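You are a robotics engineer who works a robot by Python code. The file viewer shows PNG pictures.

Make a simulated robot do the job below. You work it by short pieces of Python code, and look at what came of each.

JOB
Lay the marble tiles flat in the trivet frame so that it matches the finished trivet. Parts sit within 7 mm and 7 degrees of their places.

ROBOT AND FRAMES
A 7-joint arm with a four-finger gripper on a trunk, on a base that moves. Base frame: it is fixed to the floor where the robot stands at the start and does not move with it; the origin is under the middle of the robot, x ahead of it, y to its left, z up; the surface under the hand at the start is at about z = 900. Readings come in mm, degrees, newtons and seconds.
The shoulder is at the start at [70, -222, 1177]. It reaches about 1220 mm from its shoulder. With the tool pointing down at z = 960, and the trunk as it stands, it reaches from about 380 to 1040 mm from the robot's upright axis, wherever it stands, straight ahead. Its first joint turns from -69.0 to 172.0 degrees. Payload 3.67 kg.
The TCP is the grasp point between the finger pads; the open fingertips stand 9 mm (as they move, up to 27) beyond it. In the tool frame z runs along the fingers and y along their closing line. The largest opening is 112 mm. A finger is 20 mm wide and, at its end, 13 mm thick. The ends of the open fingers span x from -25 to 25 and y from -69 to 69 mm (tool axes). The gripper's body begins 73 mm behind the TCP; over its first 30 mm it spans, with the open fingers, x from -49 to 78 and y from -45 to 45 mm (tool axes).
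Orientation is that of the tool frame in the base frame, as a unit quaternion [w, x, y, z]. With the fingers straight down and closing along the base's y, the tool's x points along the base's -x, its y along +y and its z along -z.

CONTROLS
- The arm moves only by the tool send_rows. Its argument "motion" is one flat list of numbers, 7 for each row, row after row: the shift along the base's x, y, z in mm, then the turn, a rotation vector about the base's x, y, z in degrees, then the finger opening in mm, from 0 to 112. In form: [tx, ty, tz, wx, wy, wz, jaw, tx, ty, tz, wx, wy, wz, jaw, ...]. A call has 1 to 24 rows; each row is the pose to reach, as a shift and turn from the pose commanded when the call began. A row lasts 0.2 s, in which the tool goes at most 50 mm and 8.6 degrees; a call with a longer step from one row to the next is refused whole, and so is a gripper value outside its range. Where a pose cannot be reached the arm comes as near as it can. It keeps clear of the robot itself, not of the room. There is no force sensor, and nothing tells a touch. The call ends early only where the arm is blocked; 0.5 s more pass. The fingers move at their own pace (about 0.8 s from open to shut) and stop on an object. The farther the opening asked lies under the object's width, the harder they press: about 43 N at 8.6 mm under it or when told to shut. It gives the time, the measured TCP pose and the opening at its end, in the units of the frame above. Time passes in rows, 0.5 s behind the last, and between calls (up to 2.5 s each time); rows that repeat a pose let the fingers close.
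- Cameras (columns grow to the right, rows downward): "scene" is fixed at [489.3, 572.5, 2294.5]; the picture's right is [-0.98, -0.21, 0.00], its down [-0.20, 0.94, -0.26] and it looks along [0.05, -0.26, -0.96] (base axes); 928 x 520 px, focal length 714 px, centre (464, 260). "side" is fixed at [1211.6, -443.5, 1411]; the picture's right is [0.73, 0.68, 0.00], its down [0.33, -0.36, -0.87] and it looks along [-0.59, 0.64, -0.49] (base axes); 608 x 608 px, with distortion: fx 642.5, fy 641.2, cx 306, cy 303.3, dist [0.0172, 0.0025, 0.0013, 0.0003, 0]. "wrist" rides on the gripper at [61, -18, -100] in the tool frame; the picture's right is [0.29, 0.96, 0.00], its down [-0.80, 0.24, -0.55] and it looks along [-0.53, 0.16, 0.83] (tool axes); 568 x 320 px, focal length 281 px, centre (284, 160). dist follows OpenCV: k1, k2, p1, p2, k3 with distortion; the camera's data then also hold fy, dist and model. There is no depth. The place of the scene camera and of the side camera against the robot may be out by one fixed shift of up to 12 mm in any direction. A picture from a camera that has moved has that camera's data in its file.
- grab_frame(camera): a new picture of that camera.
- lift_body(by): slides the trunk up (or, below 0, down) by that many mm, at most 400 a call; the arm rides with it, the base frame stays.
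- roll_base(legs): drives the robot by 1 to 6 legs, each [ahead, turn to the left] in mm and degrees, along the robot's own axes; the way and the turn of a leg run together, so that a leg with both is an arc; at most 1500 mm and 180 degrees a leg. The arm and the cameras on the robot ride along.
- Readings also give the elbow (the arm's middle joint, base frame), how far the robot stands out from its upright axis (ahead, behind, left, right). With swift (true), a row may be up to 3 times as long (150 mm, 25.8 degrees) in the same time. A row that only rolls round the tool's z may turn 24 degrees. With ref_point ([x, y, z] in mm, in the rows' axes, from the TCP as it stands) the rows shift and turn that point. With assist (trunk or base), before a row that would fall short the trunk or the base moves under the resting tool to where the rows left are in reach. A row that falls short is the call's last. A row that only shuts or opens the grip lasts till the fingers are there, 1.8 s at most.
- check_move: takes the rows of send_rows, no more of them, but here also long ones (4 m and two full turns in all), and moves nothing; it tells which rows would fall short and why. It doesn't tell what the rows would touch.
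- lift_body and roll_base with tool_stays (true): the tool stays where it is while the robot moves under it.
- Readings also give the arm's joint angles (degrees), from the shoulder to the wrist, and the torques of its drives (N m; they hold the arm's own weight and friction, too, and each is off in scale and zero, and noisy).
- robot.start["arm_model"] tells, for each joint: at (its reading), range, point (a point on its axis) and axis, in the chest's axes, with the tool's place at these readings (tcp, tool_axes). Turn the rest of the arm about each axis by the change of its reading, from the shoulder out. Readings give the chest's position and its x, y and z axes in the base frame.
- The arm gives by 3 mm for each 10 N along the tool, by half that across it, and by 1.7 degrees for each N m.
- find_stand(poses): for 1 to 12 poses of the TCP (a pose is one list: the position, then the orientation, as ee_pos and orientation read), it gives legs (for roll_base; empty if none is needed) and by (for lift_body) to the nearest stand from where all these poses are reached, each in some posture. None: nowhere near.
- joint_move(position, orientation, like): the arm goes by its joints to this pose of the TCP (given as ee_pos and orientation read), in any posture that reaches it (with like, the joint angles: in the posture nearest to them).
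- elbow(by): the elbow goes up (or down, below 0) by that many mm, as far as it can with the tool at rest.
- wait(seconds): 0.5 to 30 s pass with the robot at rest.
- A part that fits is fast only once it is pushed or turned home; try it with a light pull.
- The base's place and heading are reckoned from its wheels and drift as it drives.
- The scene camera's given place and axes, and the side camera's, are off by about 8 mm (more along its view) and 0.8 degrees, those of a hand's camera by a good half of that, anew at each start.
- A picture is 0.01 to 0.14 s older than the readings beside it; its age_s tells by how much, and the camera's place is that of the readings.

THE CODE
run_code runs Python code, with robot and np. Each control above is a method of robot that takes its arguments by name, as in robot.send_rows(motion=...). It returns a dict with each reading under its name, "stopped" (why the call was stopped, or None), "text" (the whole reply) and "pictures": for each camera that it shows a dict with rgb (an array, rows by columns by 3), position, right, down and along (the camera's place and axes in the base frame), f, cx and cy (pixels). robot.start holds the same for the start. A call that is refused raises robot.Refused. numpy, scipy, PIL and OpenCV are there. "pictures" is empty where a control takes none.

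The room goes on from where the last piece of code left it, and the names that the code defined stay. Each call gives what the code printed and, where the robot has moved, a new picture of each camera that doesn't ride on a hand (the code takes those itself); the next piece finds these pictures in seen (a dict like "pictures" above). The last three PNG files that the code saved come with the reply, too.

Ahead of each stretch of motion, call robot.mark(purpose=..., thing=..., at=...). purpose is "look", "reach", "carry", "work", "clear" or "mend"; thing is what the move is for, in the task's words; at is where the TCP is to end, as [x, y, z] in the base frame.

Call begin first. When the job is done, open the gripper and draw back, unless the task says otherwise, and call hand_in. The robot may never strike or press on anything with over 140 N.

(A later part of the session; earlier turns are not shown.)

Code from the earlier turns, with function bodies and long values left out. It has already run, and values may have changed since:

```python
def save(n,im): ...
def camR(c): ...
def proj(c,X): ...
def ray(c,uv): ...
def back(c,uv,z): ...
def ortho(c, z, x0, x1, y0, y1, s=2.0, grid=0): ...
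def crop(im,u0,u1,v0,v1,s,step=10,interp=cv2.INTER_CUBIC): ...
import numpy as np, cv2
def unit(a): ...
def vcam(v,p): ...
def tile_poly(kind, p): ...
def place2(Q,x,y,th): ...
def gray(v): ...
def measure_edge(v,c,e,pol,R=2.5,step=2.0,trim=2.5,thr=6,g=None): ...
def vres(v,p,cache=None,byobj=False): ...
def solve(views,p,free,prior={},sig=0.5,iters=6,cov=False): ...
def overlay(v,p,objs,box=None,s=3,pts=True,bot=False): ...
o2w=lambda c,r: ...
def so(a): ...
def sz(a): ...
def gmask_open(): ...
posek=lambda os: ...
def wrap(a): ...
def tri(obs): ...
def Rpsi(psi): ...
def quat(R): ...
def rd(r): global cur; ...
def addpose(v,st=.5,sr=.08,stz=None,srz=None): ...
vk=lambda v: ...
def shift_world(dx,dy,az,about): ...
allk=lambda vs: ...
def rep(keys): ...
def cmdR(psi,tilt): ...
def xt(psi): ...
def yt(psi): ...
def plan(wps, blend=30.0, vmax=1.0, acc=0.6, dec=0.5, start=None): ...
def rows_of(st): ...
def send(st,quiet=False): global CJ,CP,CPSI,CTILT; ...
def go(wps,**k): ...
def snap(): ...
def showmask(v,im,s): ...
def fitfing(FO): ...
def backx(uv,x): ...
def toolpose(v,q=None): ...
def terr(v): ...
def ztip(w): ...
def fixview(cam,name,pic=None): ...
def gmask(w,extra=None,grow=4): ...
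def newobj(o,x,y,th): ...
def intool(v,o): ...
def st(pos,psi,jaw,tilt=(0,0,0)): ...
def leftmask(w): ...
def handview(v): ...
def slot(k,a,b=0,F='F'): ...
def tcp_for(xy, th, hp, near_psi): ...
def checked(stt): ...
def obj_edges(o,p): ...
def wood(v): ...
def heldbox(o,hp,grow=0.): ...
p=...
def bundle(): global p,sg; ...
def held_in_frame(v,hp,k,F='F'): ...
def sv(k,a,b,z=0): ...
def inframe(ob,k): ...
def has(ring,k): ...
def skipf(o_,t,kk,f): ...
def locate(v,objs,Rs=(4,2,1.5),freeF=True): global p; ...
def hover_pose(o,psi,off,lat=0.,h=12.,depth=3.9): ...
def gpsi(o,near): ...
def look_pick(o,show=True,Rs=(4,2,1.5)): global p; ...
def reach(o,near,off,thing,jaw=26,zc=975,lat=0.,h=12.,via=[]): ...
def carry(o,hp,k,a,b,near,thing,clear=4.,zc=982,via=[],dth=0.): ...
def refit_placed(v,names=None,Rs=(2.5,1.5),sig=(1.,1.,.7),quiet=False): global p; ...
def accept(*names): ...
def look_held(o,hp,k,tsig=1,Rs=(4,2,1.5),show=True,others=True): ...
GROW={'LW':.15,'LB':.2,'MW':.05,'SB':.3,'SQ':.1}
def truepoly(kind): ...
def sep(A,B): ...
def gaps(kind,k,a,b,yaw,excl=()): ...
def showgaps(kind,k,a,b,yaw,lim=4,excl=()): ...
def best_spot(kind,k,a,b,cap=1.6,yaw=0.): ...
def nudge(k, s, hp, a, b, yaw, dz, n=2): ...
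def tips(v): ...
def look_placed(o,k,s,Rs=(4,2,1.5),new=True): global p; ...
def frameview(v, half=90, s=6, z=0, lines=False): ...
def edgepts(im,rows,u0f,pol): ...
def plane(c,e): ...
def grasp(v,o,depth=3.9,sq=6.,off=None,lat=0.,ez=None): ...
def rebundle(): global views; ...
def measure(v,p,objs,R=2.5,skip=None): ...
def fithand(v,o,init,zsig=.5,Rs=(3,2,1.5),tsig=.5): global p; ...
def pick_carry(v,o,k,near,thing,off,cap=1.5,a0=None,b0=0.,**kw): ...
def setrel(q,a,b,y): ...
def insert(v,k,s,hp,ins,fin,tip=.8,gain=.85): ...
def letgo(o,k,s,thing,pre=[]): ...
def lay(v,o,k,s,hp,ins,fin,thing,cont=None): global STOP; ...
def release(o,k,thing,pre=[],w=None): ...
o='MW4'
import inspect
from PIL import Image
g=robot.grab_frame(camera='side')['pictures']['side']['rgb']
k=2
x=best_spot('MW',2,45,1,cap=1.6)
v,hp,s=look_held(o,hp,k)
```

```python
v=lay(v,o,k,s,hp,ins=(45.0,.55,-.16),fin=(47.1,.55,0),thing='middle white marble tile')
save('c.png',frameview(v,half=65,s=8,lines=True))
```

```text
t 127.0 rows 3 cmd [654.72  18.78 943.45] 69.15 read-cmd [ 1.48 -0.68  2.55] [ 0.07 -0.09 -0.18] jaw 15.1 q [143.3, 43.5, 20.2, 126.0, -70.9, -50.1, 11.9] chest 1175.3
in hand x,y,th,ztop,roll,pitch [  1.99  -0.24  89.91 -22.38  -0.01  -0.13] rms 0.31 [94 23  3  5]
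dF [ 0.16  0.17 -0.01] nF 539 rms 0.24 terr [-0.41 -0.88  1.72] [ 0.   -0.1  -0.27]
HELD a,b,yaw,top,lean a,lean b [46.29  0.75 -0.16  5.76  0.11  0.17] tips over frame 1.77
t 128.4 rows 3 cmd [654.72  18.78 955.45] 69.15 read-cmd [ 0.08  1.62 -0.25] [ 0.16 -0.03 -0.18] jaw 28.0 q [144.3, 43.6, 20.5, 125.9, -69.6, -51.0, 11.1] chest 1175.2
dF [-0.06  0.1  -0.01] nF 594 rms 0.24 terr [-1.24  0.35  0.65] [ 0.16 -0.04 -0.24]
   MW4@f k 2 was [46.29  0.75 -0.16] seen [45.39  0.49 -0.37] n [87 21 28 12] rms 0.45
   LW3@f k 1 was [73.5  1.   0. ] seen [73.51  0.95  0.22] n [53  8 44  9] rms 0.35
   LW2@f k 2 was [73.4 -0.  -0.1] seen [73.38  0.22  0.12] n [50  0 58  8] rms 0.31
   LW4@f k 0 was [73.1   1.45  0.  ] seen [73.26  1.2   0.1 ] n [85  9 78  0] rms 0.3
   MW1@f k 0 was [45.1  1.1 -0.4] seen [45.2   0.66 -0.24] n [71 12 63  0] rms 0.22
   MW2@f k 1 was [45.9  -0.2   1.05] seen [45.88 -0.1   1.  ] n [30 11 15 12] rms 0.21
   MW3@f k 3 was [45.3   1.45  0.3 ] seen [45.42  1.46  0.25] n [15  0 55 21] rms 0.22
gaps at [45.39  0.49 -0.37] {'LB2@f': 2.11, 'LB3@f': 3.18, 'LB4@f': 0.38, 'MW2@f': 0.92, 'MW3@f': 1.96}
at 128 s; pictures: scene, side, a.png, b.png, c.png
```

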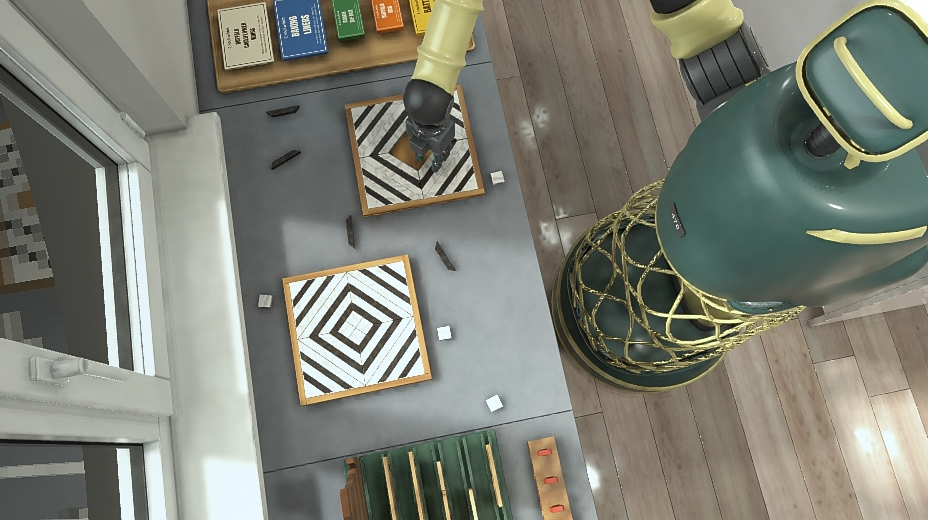

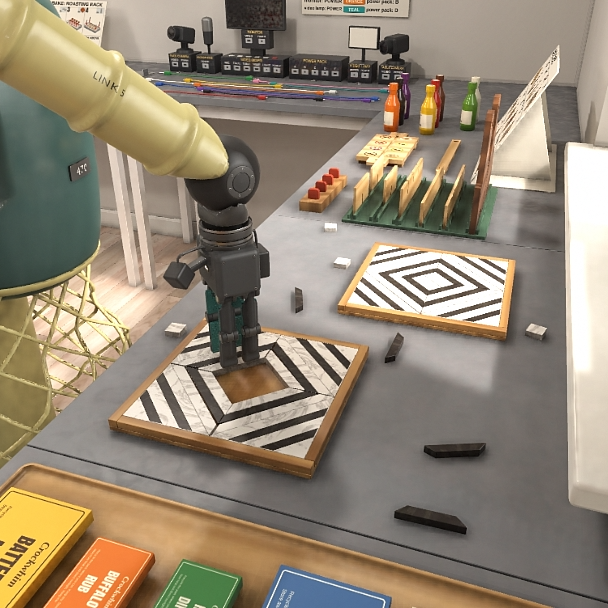

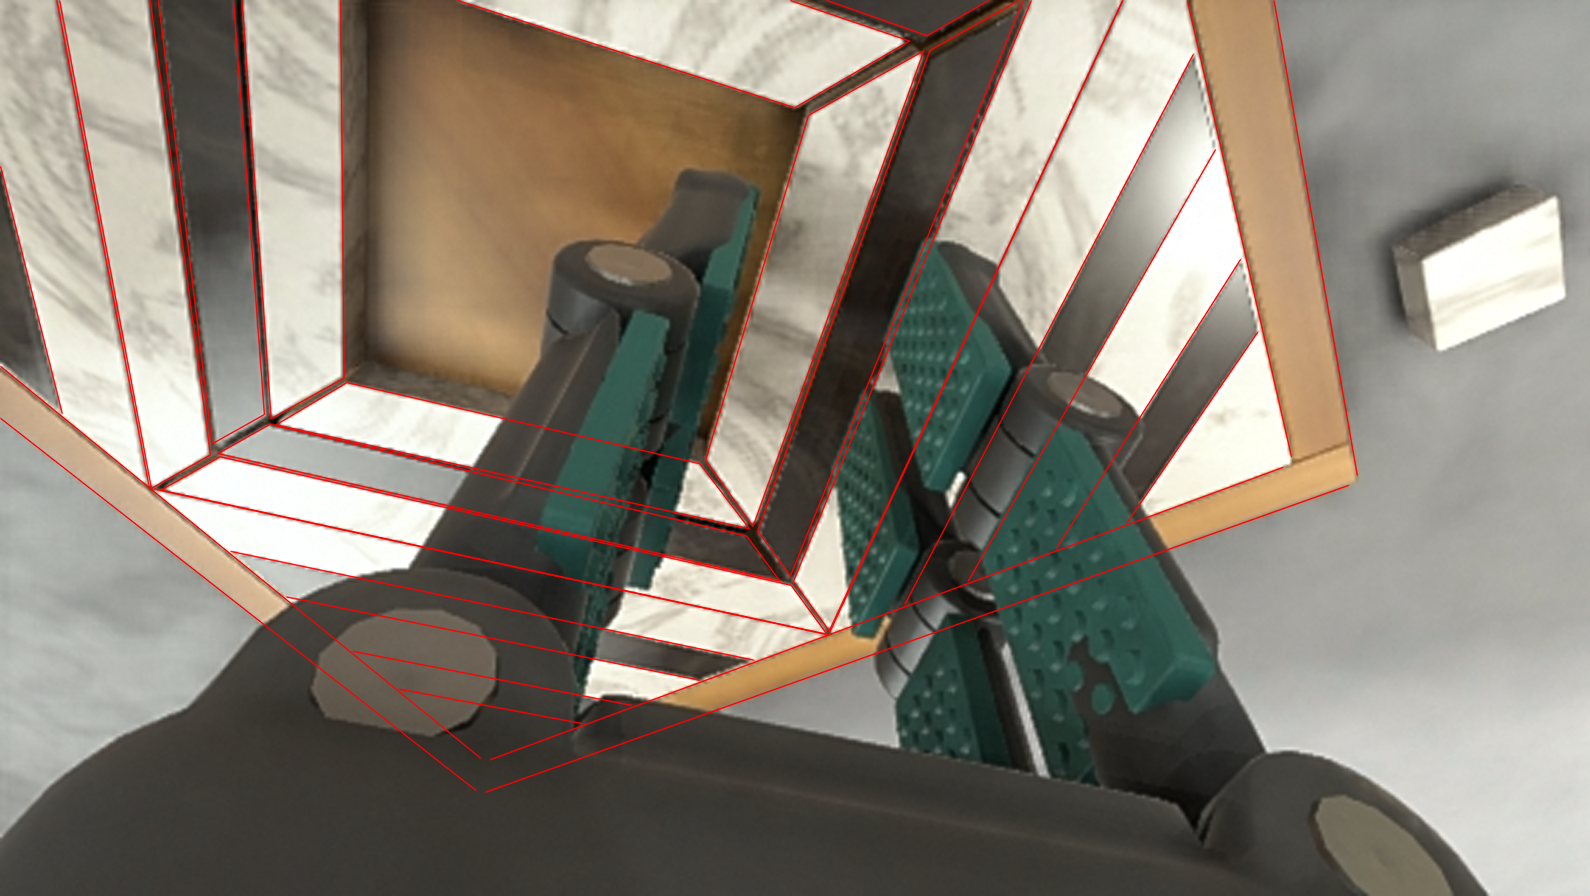

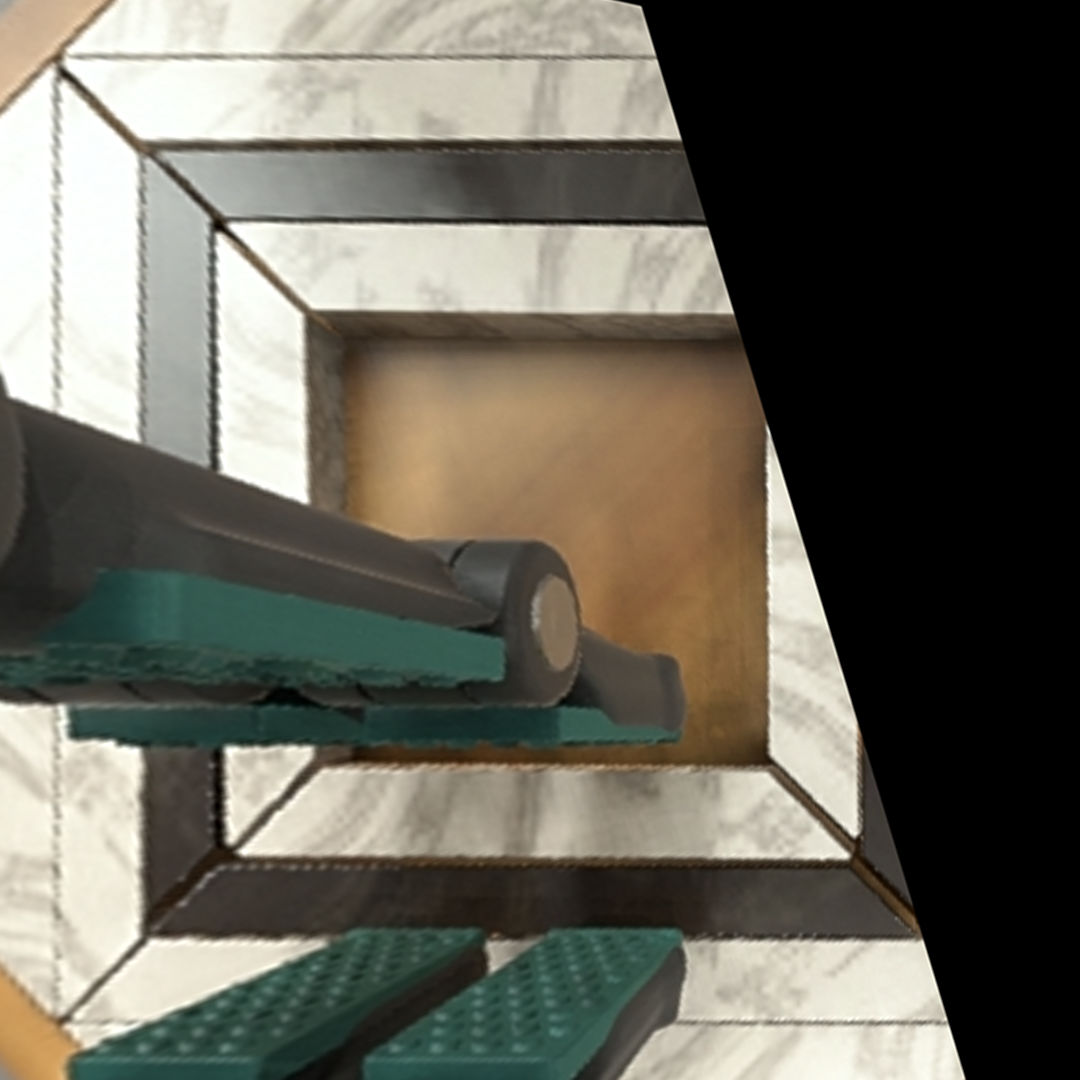

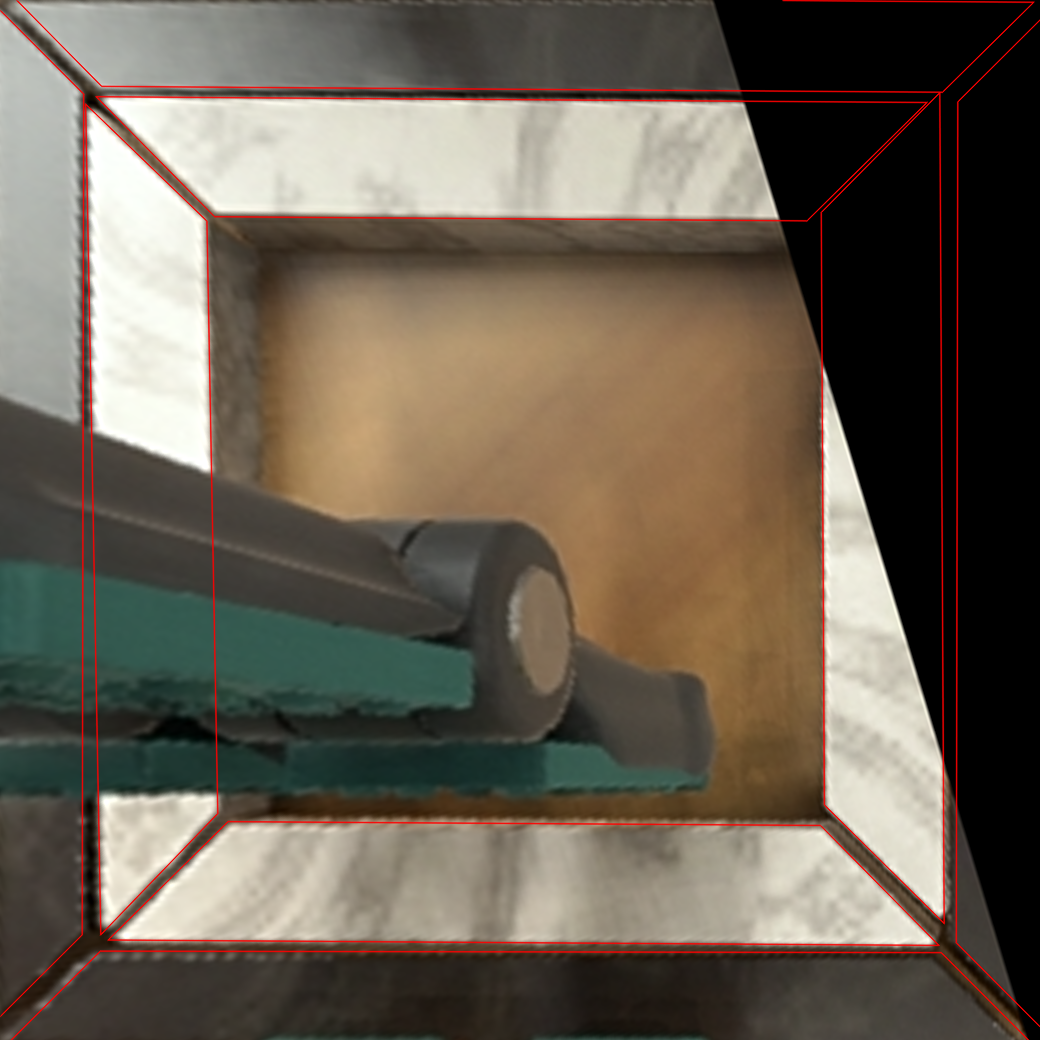

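```python
setrel('MW1@f',45.15,.75,-.3); setrel('MW2@f',45.9,-.1,1.0); setrel('MW3@f',45.4,1.5,.27); setrel('LB4@f',60.1,.1,-.1)
o='SB1'; print([ (q,round(gpsi(q,n_),1)) for q,n_ in (('SB1',112),('SB3',46),('SB2',-45),('SB4',26))])
reach(o,112,0,'short black marble tile',jaw=24)
v=look_pick(o)
```

```text
[('SB1', 111.8), ('SB3', 46.5), ('SB2', -45.4), ('SB4', 26.1)]
t 130.4 rows 8 cmd [781.65 206.78 942.35] 111.79 read-cmd [0.55 1.42 3.15] [-0.22 -0.13 -0.18] jaw 24.3 q [122.2, 30.7, 40.8, 96.9, -62.4, -59.2, -37.0] chest 1177.6
SB1 moved [ 0.04 -0.35 -0.16] n 73 rms 0.49 0.25 in tool [ 2.75 -0.1  36.04] yaw err 0.06 terr [-1.    2.14  2.45] [-0.27  0.11 -0.22] sd z 0.09
at 130 s; pictures: scene, side, a.png
```

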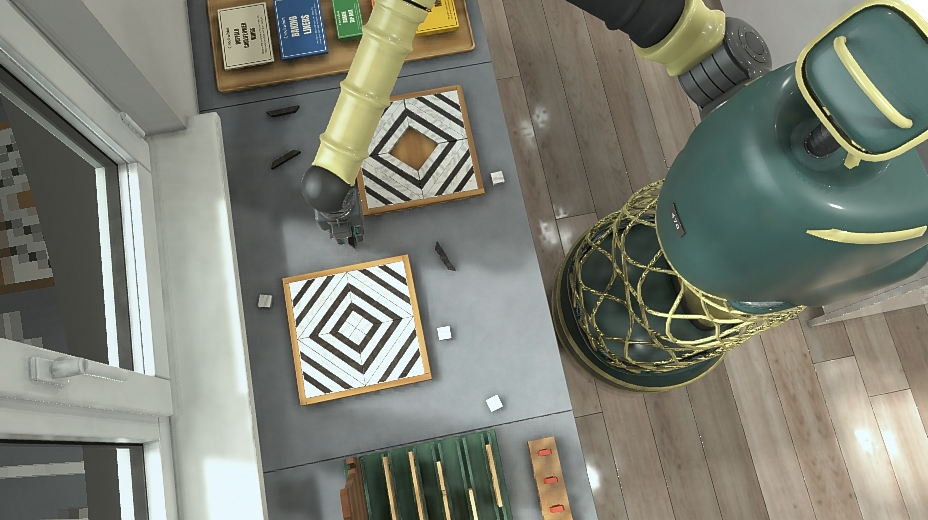

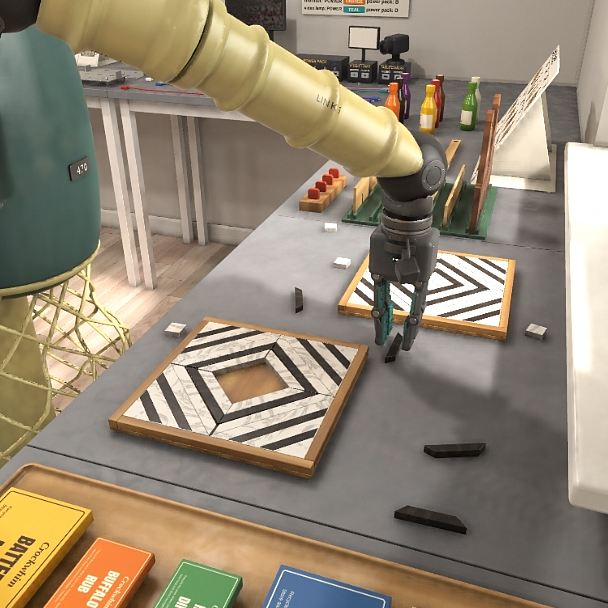

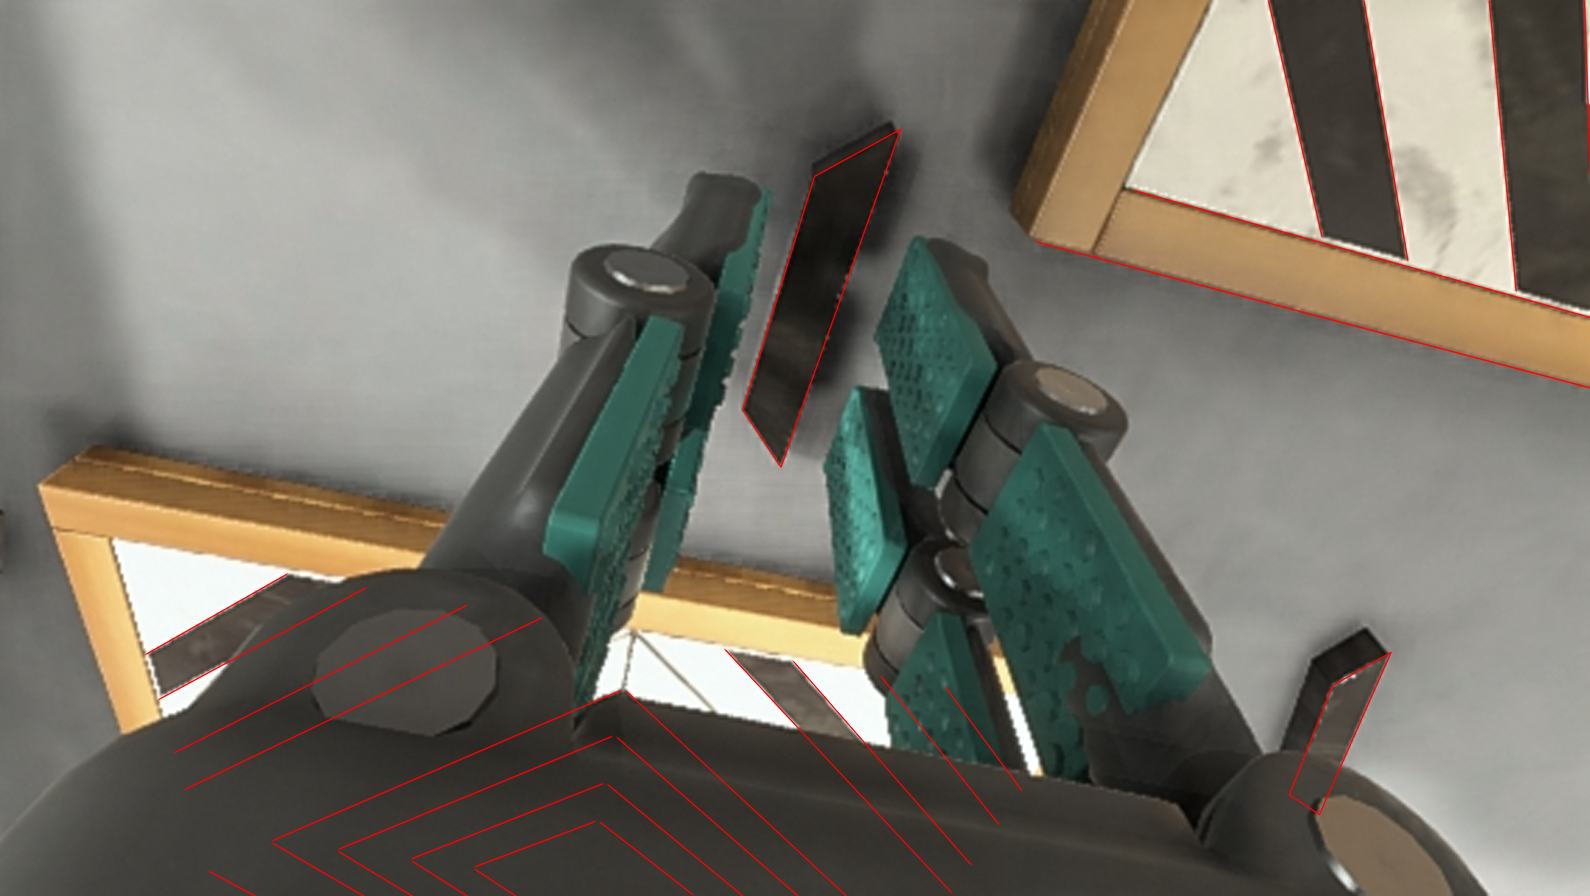

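```python
k=2; v,hp,s,x=pick_carry(v,o,k,69,'short black marble tile',0,a0=30,cap=1.7)
save('c.png',frameview(v,half=65,s=8,lines=True))
```

```text
gaps at [29.14  0.14 -0.  ] {'MW2@f': 1.75, 'MW3@f': 1.75, 'MW4@f': 2.38}
t 132.0 rows 4 cmd [782.76 204.26 928.29] 111.84 read-cmd [ 0.84  1.34 -0.49] [-0.25  0.03 -0.24] jaw 12.1 q [121.4, 30.7, 40.0, 96.9, -62.9, -57.9, -37.0] chest 1177.6
t 134.5 rows 10 cmd [671.51  14.27 951.55] 68.96 read-cmd [-0.01  0.03 -0.45] [ 0.04 -0.25 -0.14] jaw 12.1 q [143.2, 44.8, 20.9, 124.1, -70.2, -51.9, 9.7] chest 1177.5
in hand x,y,th,ztop,roll,pitch [  0.11   0.03  89.88 -21.68   0.02  -0.01] rms 0.47 [62  0  0  0]
dF [ 0.07  0.17 -0.02] nF 720 rms 0.24 terr [-1.3   0.43  0.76] [ 0.21 -0.15 -0.1 ]
HELD a,b,yaw,top,lean a,lean b [30.59 -0.17 -0.22 13.6   0.05  0.26] tips over frame 9.16
   LW3@f k 1 was [73.5  1.   0. ] seen [73.22  1.36  0.18] n [38  0 24  9] rms 0.25
   LW2@f k 2 was [73.4 -0.  -0.1] seen [73.32 -0.    0.04] n [67  0 57  0] rms 0.27
   LW4@f k 0 was [73.1   1.45  0.  ] seen [73.24  1.22  0.11] n [88  9 81  0] rms 0.31
   MW1@f k 0 was [45.15  0.75 -0.3 ] seen [45.19  0.67 -0.24] n [75 12 67  0] rms 0.27
   MW2@f k 1 was [45.9 -0.1  1. ] seen [45.73  0.09  1.01] n [19  0  9 12] rms 0.23
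   MW3@f k 3 was [45.4   1.5   0.27] seen [45.4   1.54  0.21] n [29  0 69 22] rms 0.21
   MW4@f k 2 was [45.39  0.49 -0.37] seen [45.47  0.5  -0.35] n [31 22  0  0] rms 0.12
gaps at [30.59 -0.17 -0.22] {'MW2@f': 1.39, 'MW3@f': 2.1, 'MW4@f': 1.07}
at 134 s; pictures: scene, side, a.png, b.png, c.png
```

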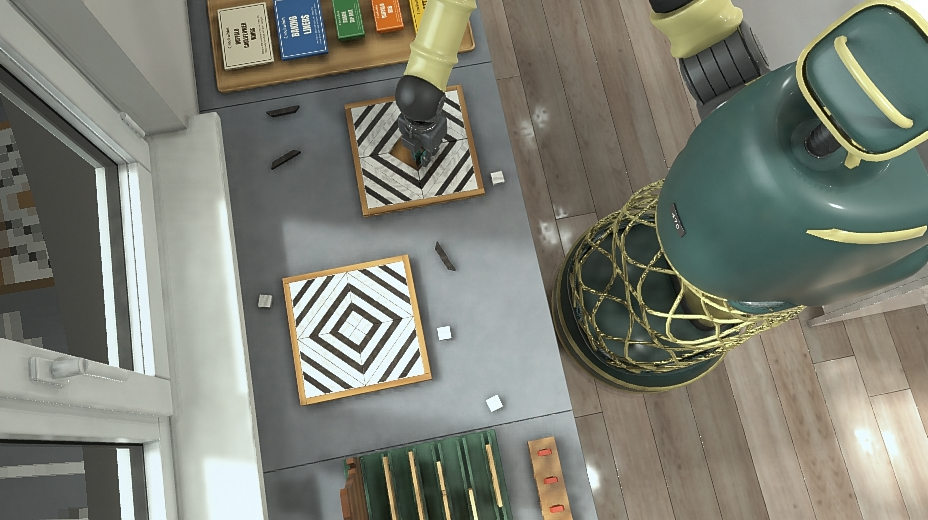

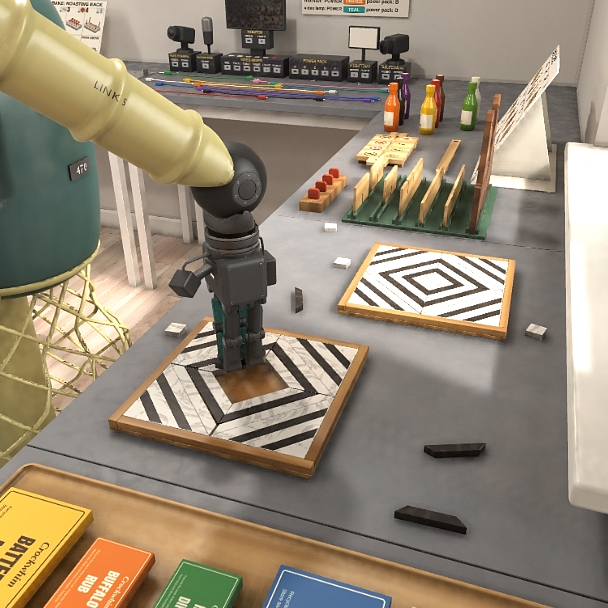

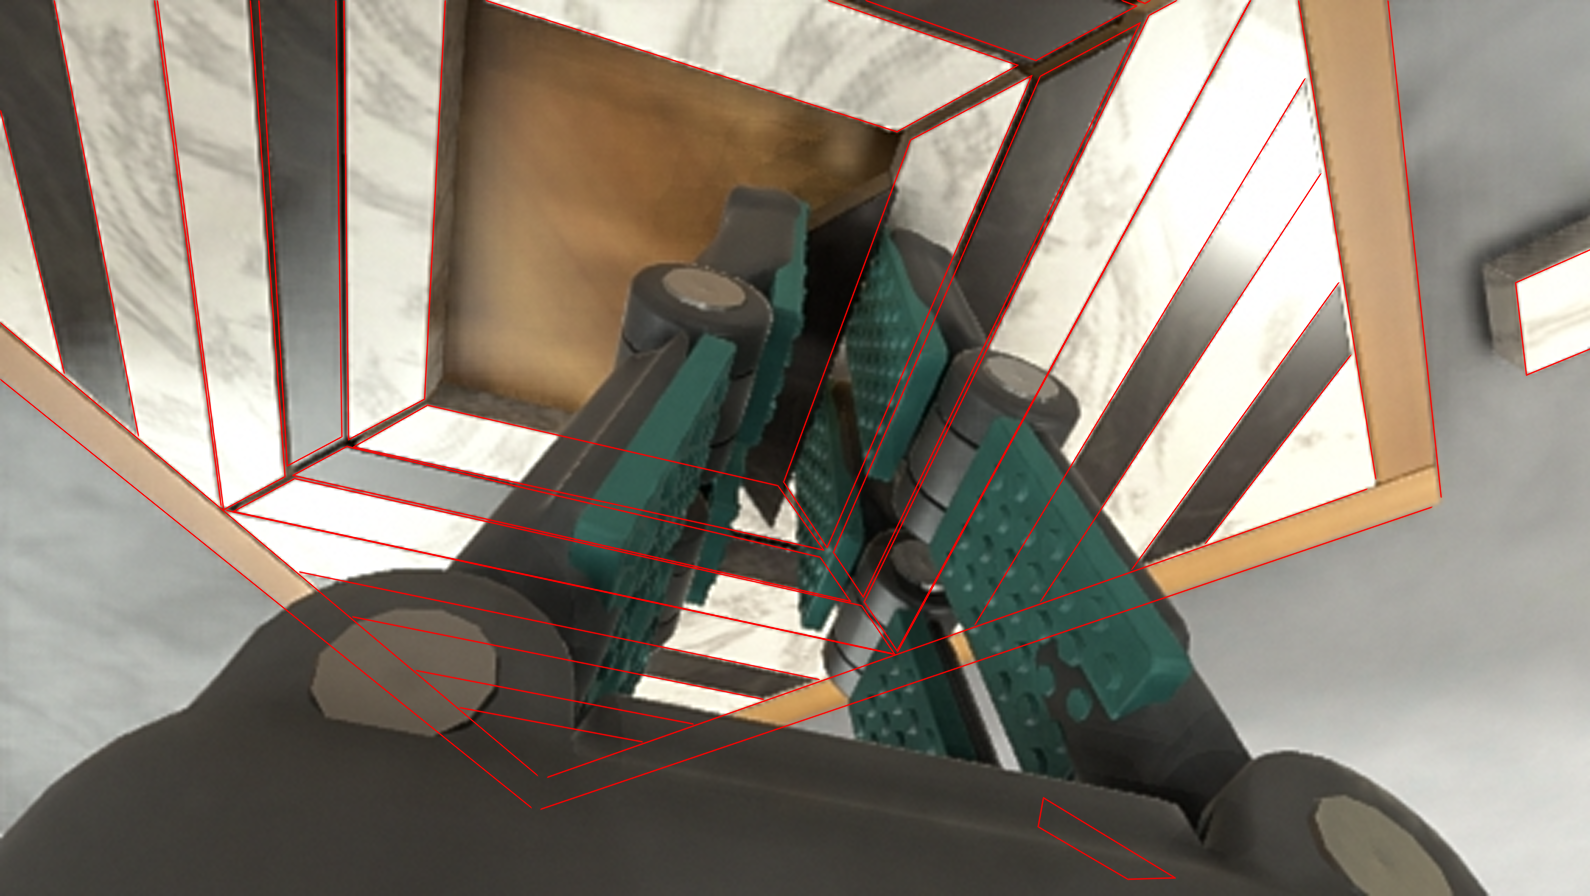

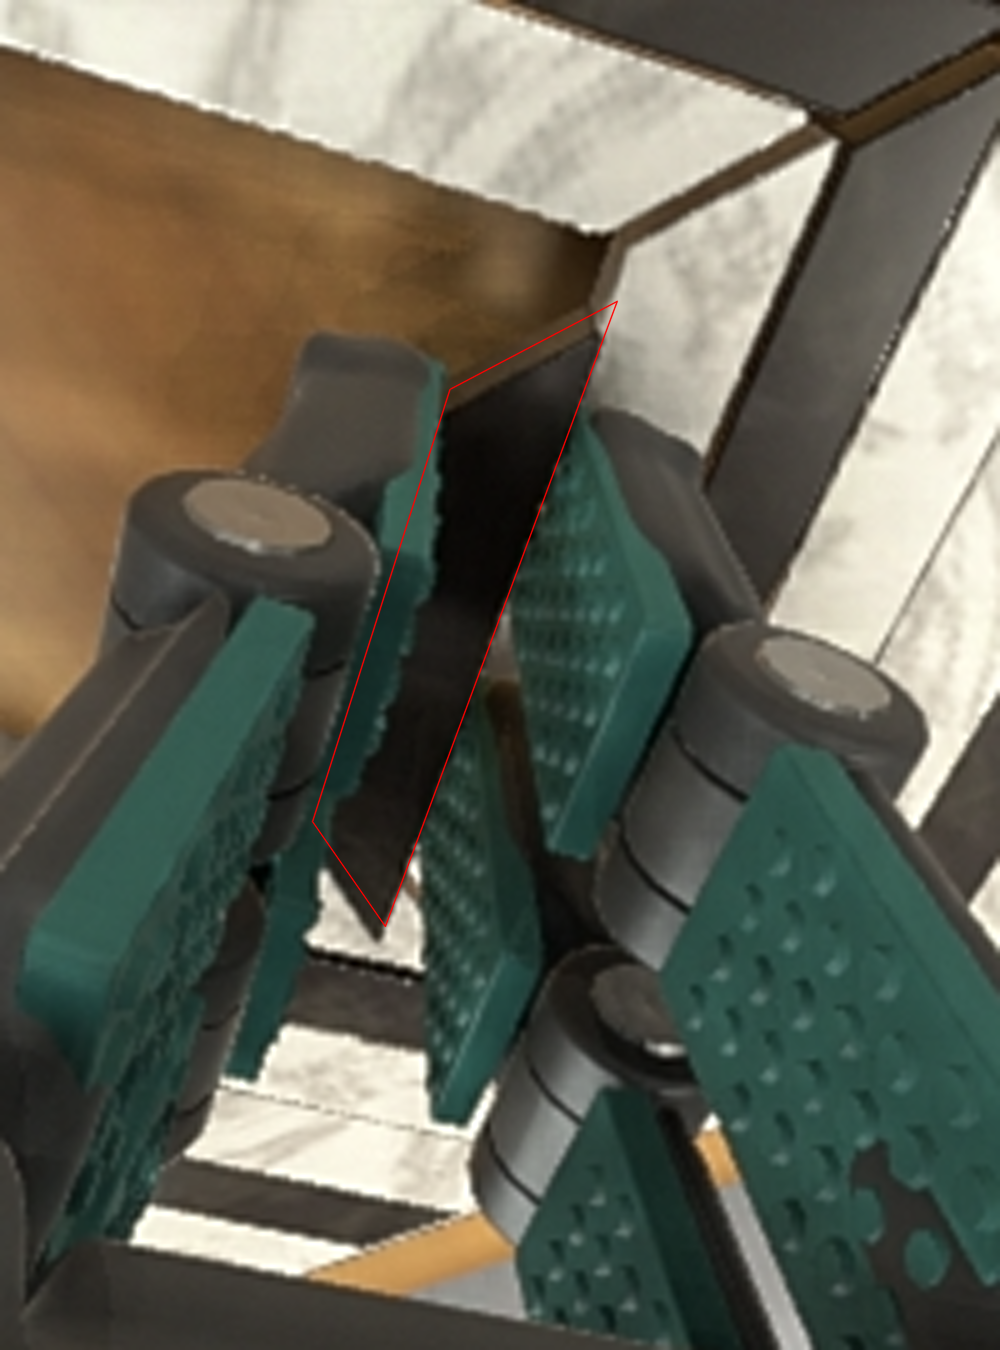

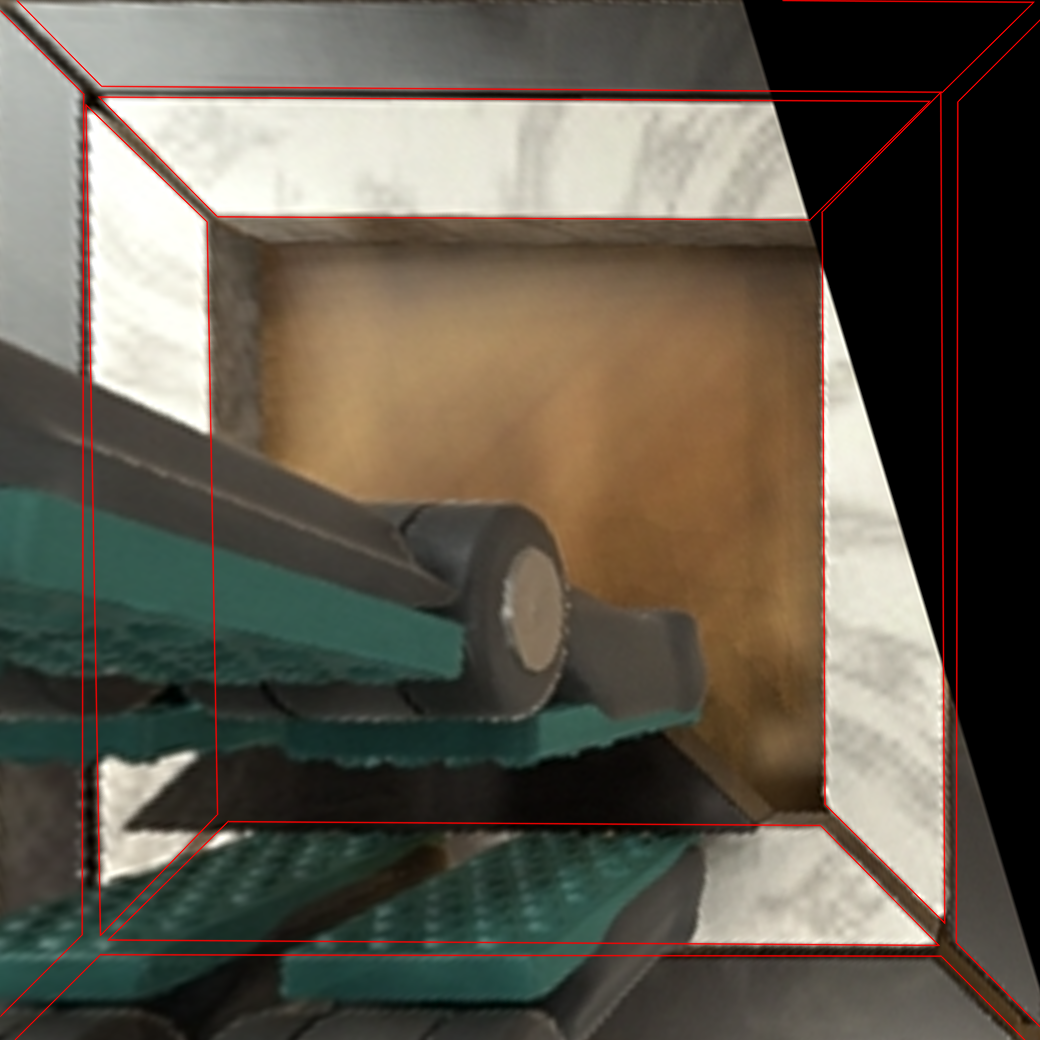

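```python
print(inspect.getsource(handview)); 
def handrect(h,hp,kind,s_=10,hx=50,hy=16):
    c=vcam(h,p); gx=(np.arange(2*hx*s_)+.5)/s_-hx; gy=(np.arange(2*hy*s_)+.5)/s_-hy; X,Y=np.meshgrid(gx,gy)
    uv=proj(c,np.dstack([X,Y,np.full_like(X,hp[3])+HZ0])).astype(np.float32)
    im=cv2.remap(h['c']['rgb'],uv[...,0]-.5,uv[...,1]-.5,cv2.INTER_CUBIC); im=(255*(im/255.)**.6).astype(np.uint8)
    Q=place2(truepoly(kind),*hp[:3]); cv2.polylines(im,[np.round(((Q+[hx,hy])*s_-.5)*16).astype(np.int32)],True,(255,0,0),1,cv2.LINE_AA,4)
    return im
for x0 in (1.5,2.5,-2):
    h,ob,hp2=fithand(v,o,np.r_[x0,hp[1:]],tsig=1,zsig=.35)
print({k_:p[k_] for k_ in p if k_.startswith(ob)})
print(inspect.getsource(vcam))
```

```text
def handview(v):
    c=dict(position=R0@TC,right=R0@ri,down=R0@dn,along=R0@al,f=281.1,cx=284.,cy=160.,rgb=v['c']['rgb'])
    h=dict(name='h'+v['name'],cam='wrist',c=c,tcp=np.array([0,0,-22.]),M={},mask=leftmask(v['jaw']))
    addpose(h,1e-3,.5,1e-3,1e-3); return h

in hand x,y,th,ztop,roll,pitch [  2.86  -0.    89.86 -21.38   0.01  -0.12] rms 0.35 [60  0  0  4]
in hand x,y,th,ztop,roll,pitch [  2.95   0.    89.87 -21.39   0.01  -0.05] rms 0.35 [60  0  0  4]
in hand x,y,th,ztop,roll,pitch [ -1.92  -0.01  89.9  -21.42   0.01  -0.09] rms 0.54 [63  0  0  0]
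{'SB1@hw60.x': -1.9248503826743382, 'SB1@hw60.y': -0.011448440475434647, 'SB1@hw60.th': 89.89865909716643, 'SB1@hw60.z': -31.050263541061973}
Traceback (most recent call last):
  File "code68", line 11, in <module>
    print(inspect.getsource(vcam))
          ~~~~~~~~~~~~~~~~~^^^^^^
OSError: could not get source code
at 134 s; pictures: none, as the robot has not moved
```

```python
HZ0=0.
h,ob,hp2=fithand(v,o,np.r_[2.9,0,hp[2],-21.6,0,0],tsig=1,zsig=.35)
save('a.png',handrect(h,hp2,'SB',s_=14)); save('b.png',overlay(h,p,[ob],(240,350,40,210),8,pts=False))
print(held_in_frame(v,hp2,k))
```

```text
in hand x,y,th,ztop,roll,pitch [  2.94  -0.    89.87 -21.34   0.01  -0.03] rms 0.35 [60  0  0  4]
[30.54 -3.01 -0.23 13.95  0.06  0.27]
at 134 s; pictures: a.png, b.png
```

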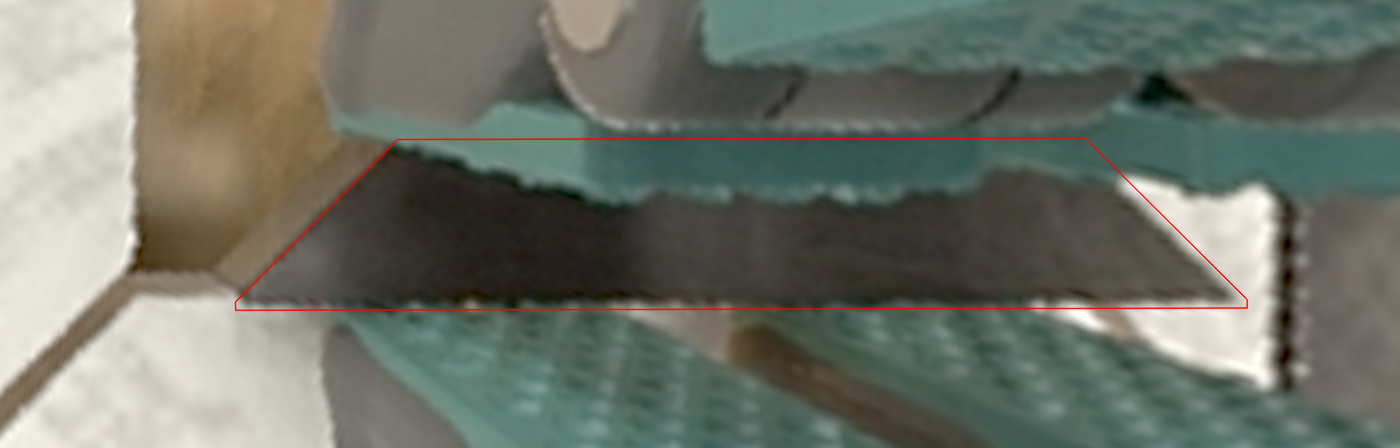

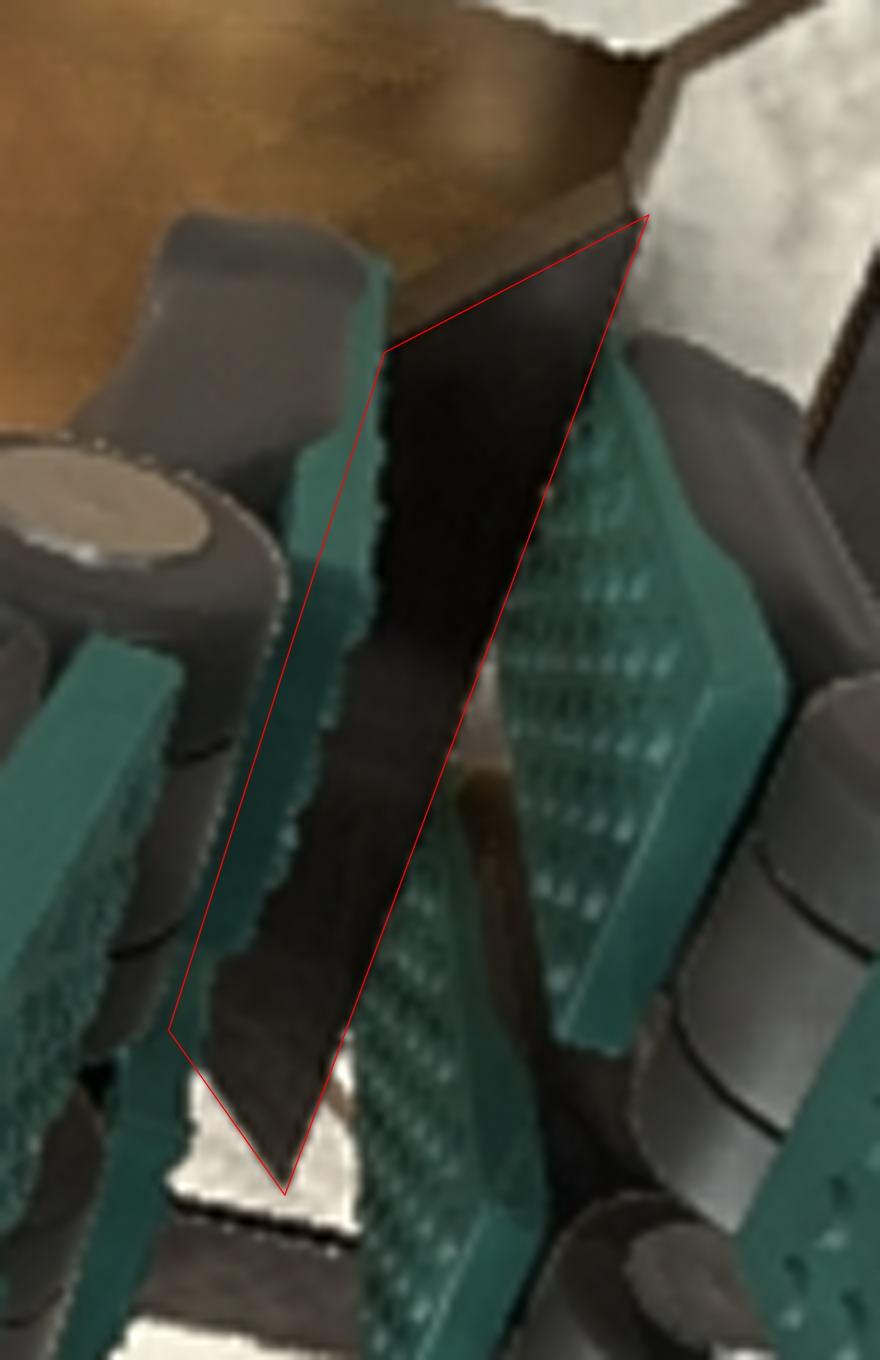

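```python
hp=hp2.copy(); hp[3]=-21.7; hp[0]=3.0; hp[1]=-.1; s=held_in_frame(v,hp,k); print(s)
x=np.array([29.7,.15,0.])
send(nudge(k,s,hp,*(s[:3]+.85*(x-s[:3])),-2.5,n=1))
v,hp2,s=look_held(o,hp,k); showgaps(o[:2],k,*s[:3]); save('c.png',handrect(handview(v),hp2,'SB',s_=14))
```

```text
[30.45 -3.07 -0.23 13.59  0.06  0.27]
t 135.0 rows 1 cmd [671.13  11.49 949.05] 69.15 read-cmd [-0.03 -0.29 -0.15] [ 0.22 -0.12 -0.34] jaw 12.1 q [143.3, 45.1, 20.4, 124.3, -70.5, -51.7, 9.6] chest 1177.4
in hand x,y,th,ztop,roll,pitch [  3.02  -0.01  89.87 -21.44   0.01  -0.05] rms 0.4 [58  0  0  4]
dF [ 0.07  0.18 -0.02] nF 700 rms 0.25 terr [-0.9  -0.24  0.79] [ 0.27 -0.13 -0.32]
HELD a,b,yaw,top,lean a,lean b [29.3   0.11 -0.25 11.38  0.01  0.34] tips over frame 6.69
   LW3@f k 1 was [73.5  1.   0. ] seen [73.2   1.32  0.23] n [35  0 22  9] rms 0.28
   LW2@f k 2 was [73.4 -0.  -0.1] seen [73.24 -0.27  0.04] n [70 11 54  0] rms 0.42
   LW4@f k 0 was [73.1   1.45  0.  ] seen [73.22  1.18  0.09] n [92  9 85  0] rms 0.31
   LW1@f k 3 was [73.44  0.04 -0.04] seen [73.72  0.3   0.08] n [0 0 8 5] rms 0.48
   MW1@f k 0 was [45.15  0.75 -0.3 ] seen [45.14  0.6  -0.18] n [79 12 68  0] rms 0.29
   MW2@f k 1 was [45.9 -0.1  1. ] seen [45.69  0.08  1.02] n [17  0  6 12] rms 0.19
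   MW3@f k 3 was [45.4   1.5   0.27] seen [45.39  1.55  0.26] n [43  0 83 22] rms 0.22
   MW4@f k 2 was [45.39  0.49 -0.37] seen [45.48  0.56 -0.36] n [28 22  0  0] rms 0.15
gaps at [29.3   0.11 -0.25] {'MW2@f': 1.69, 'MW3@f': 1.81, 'MW4@f': 2.38}
at 135 s; pictures: scene, side, a.png, b.png, c.png
```

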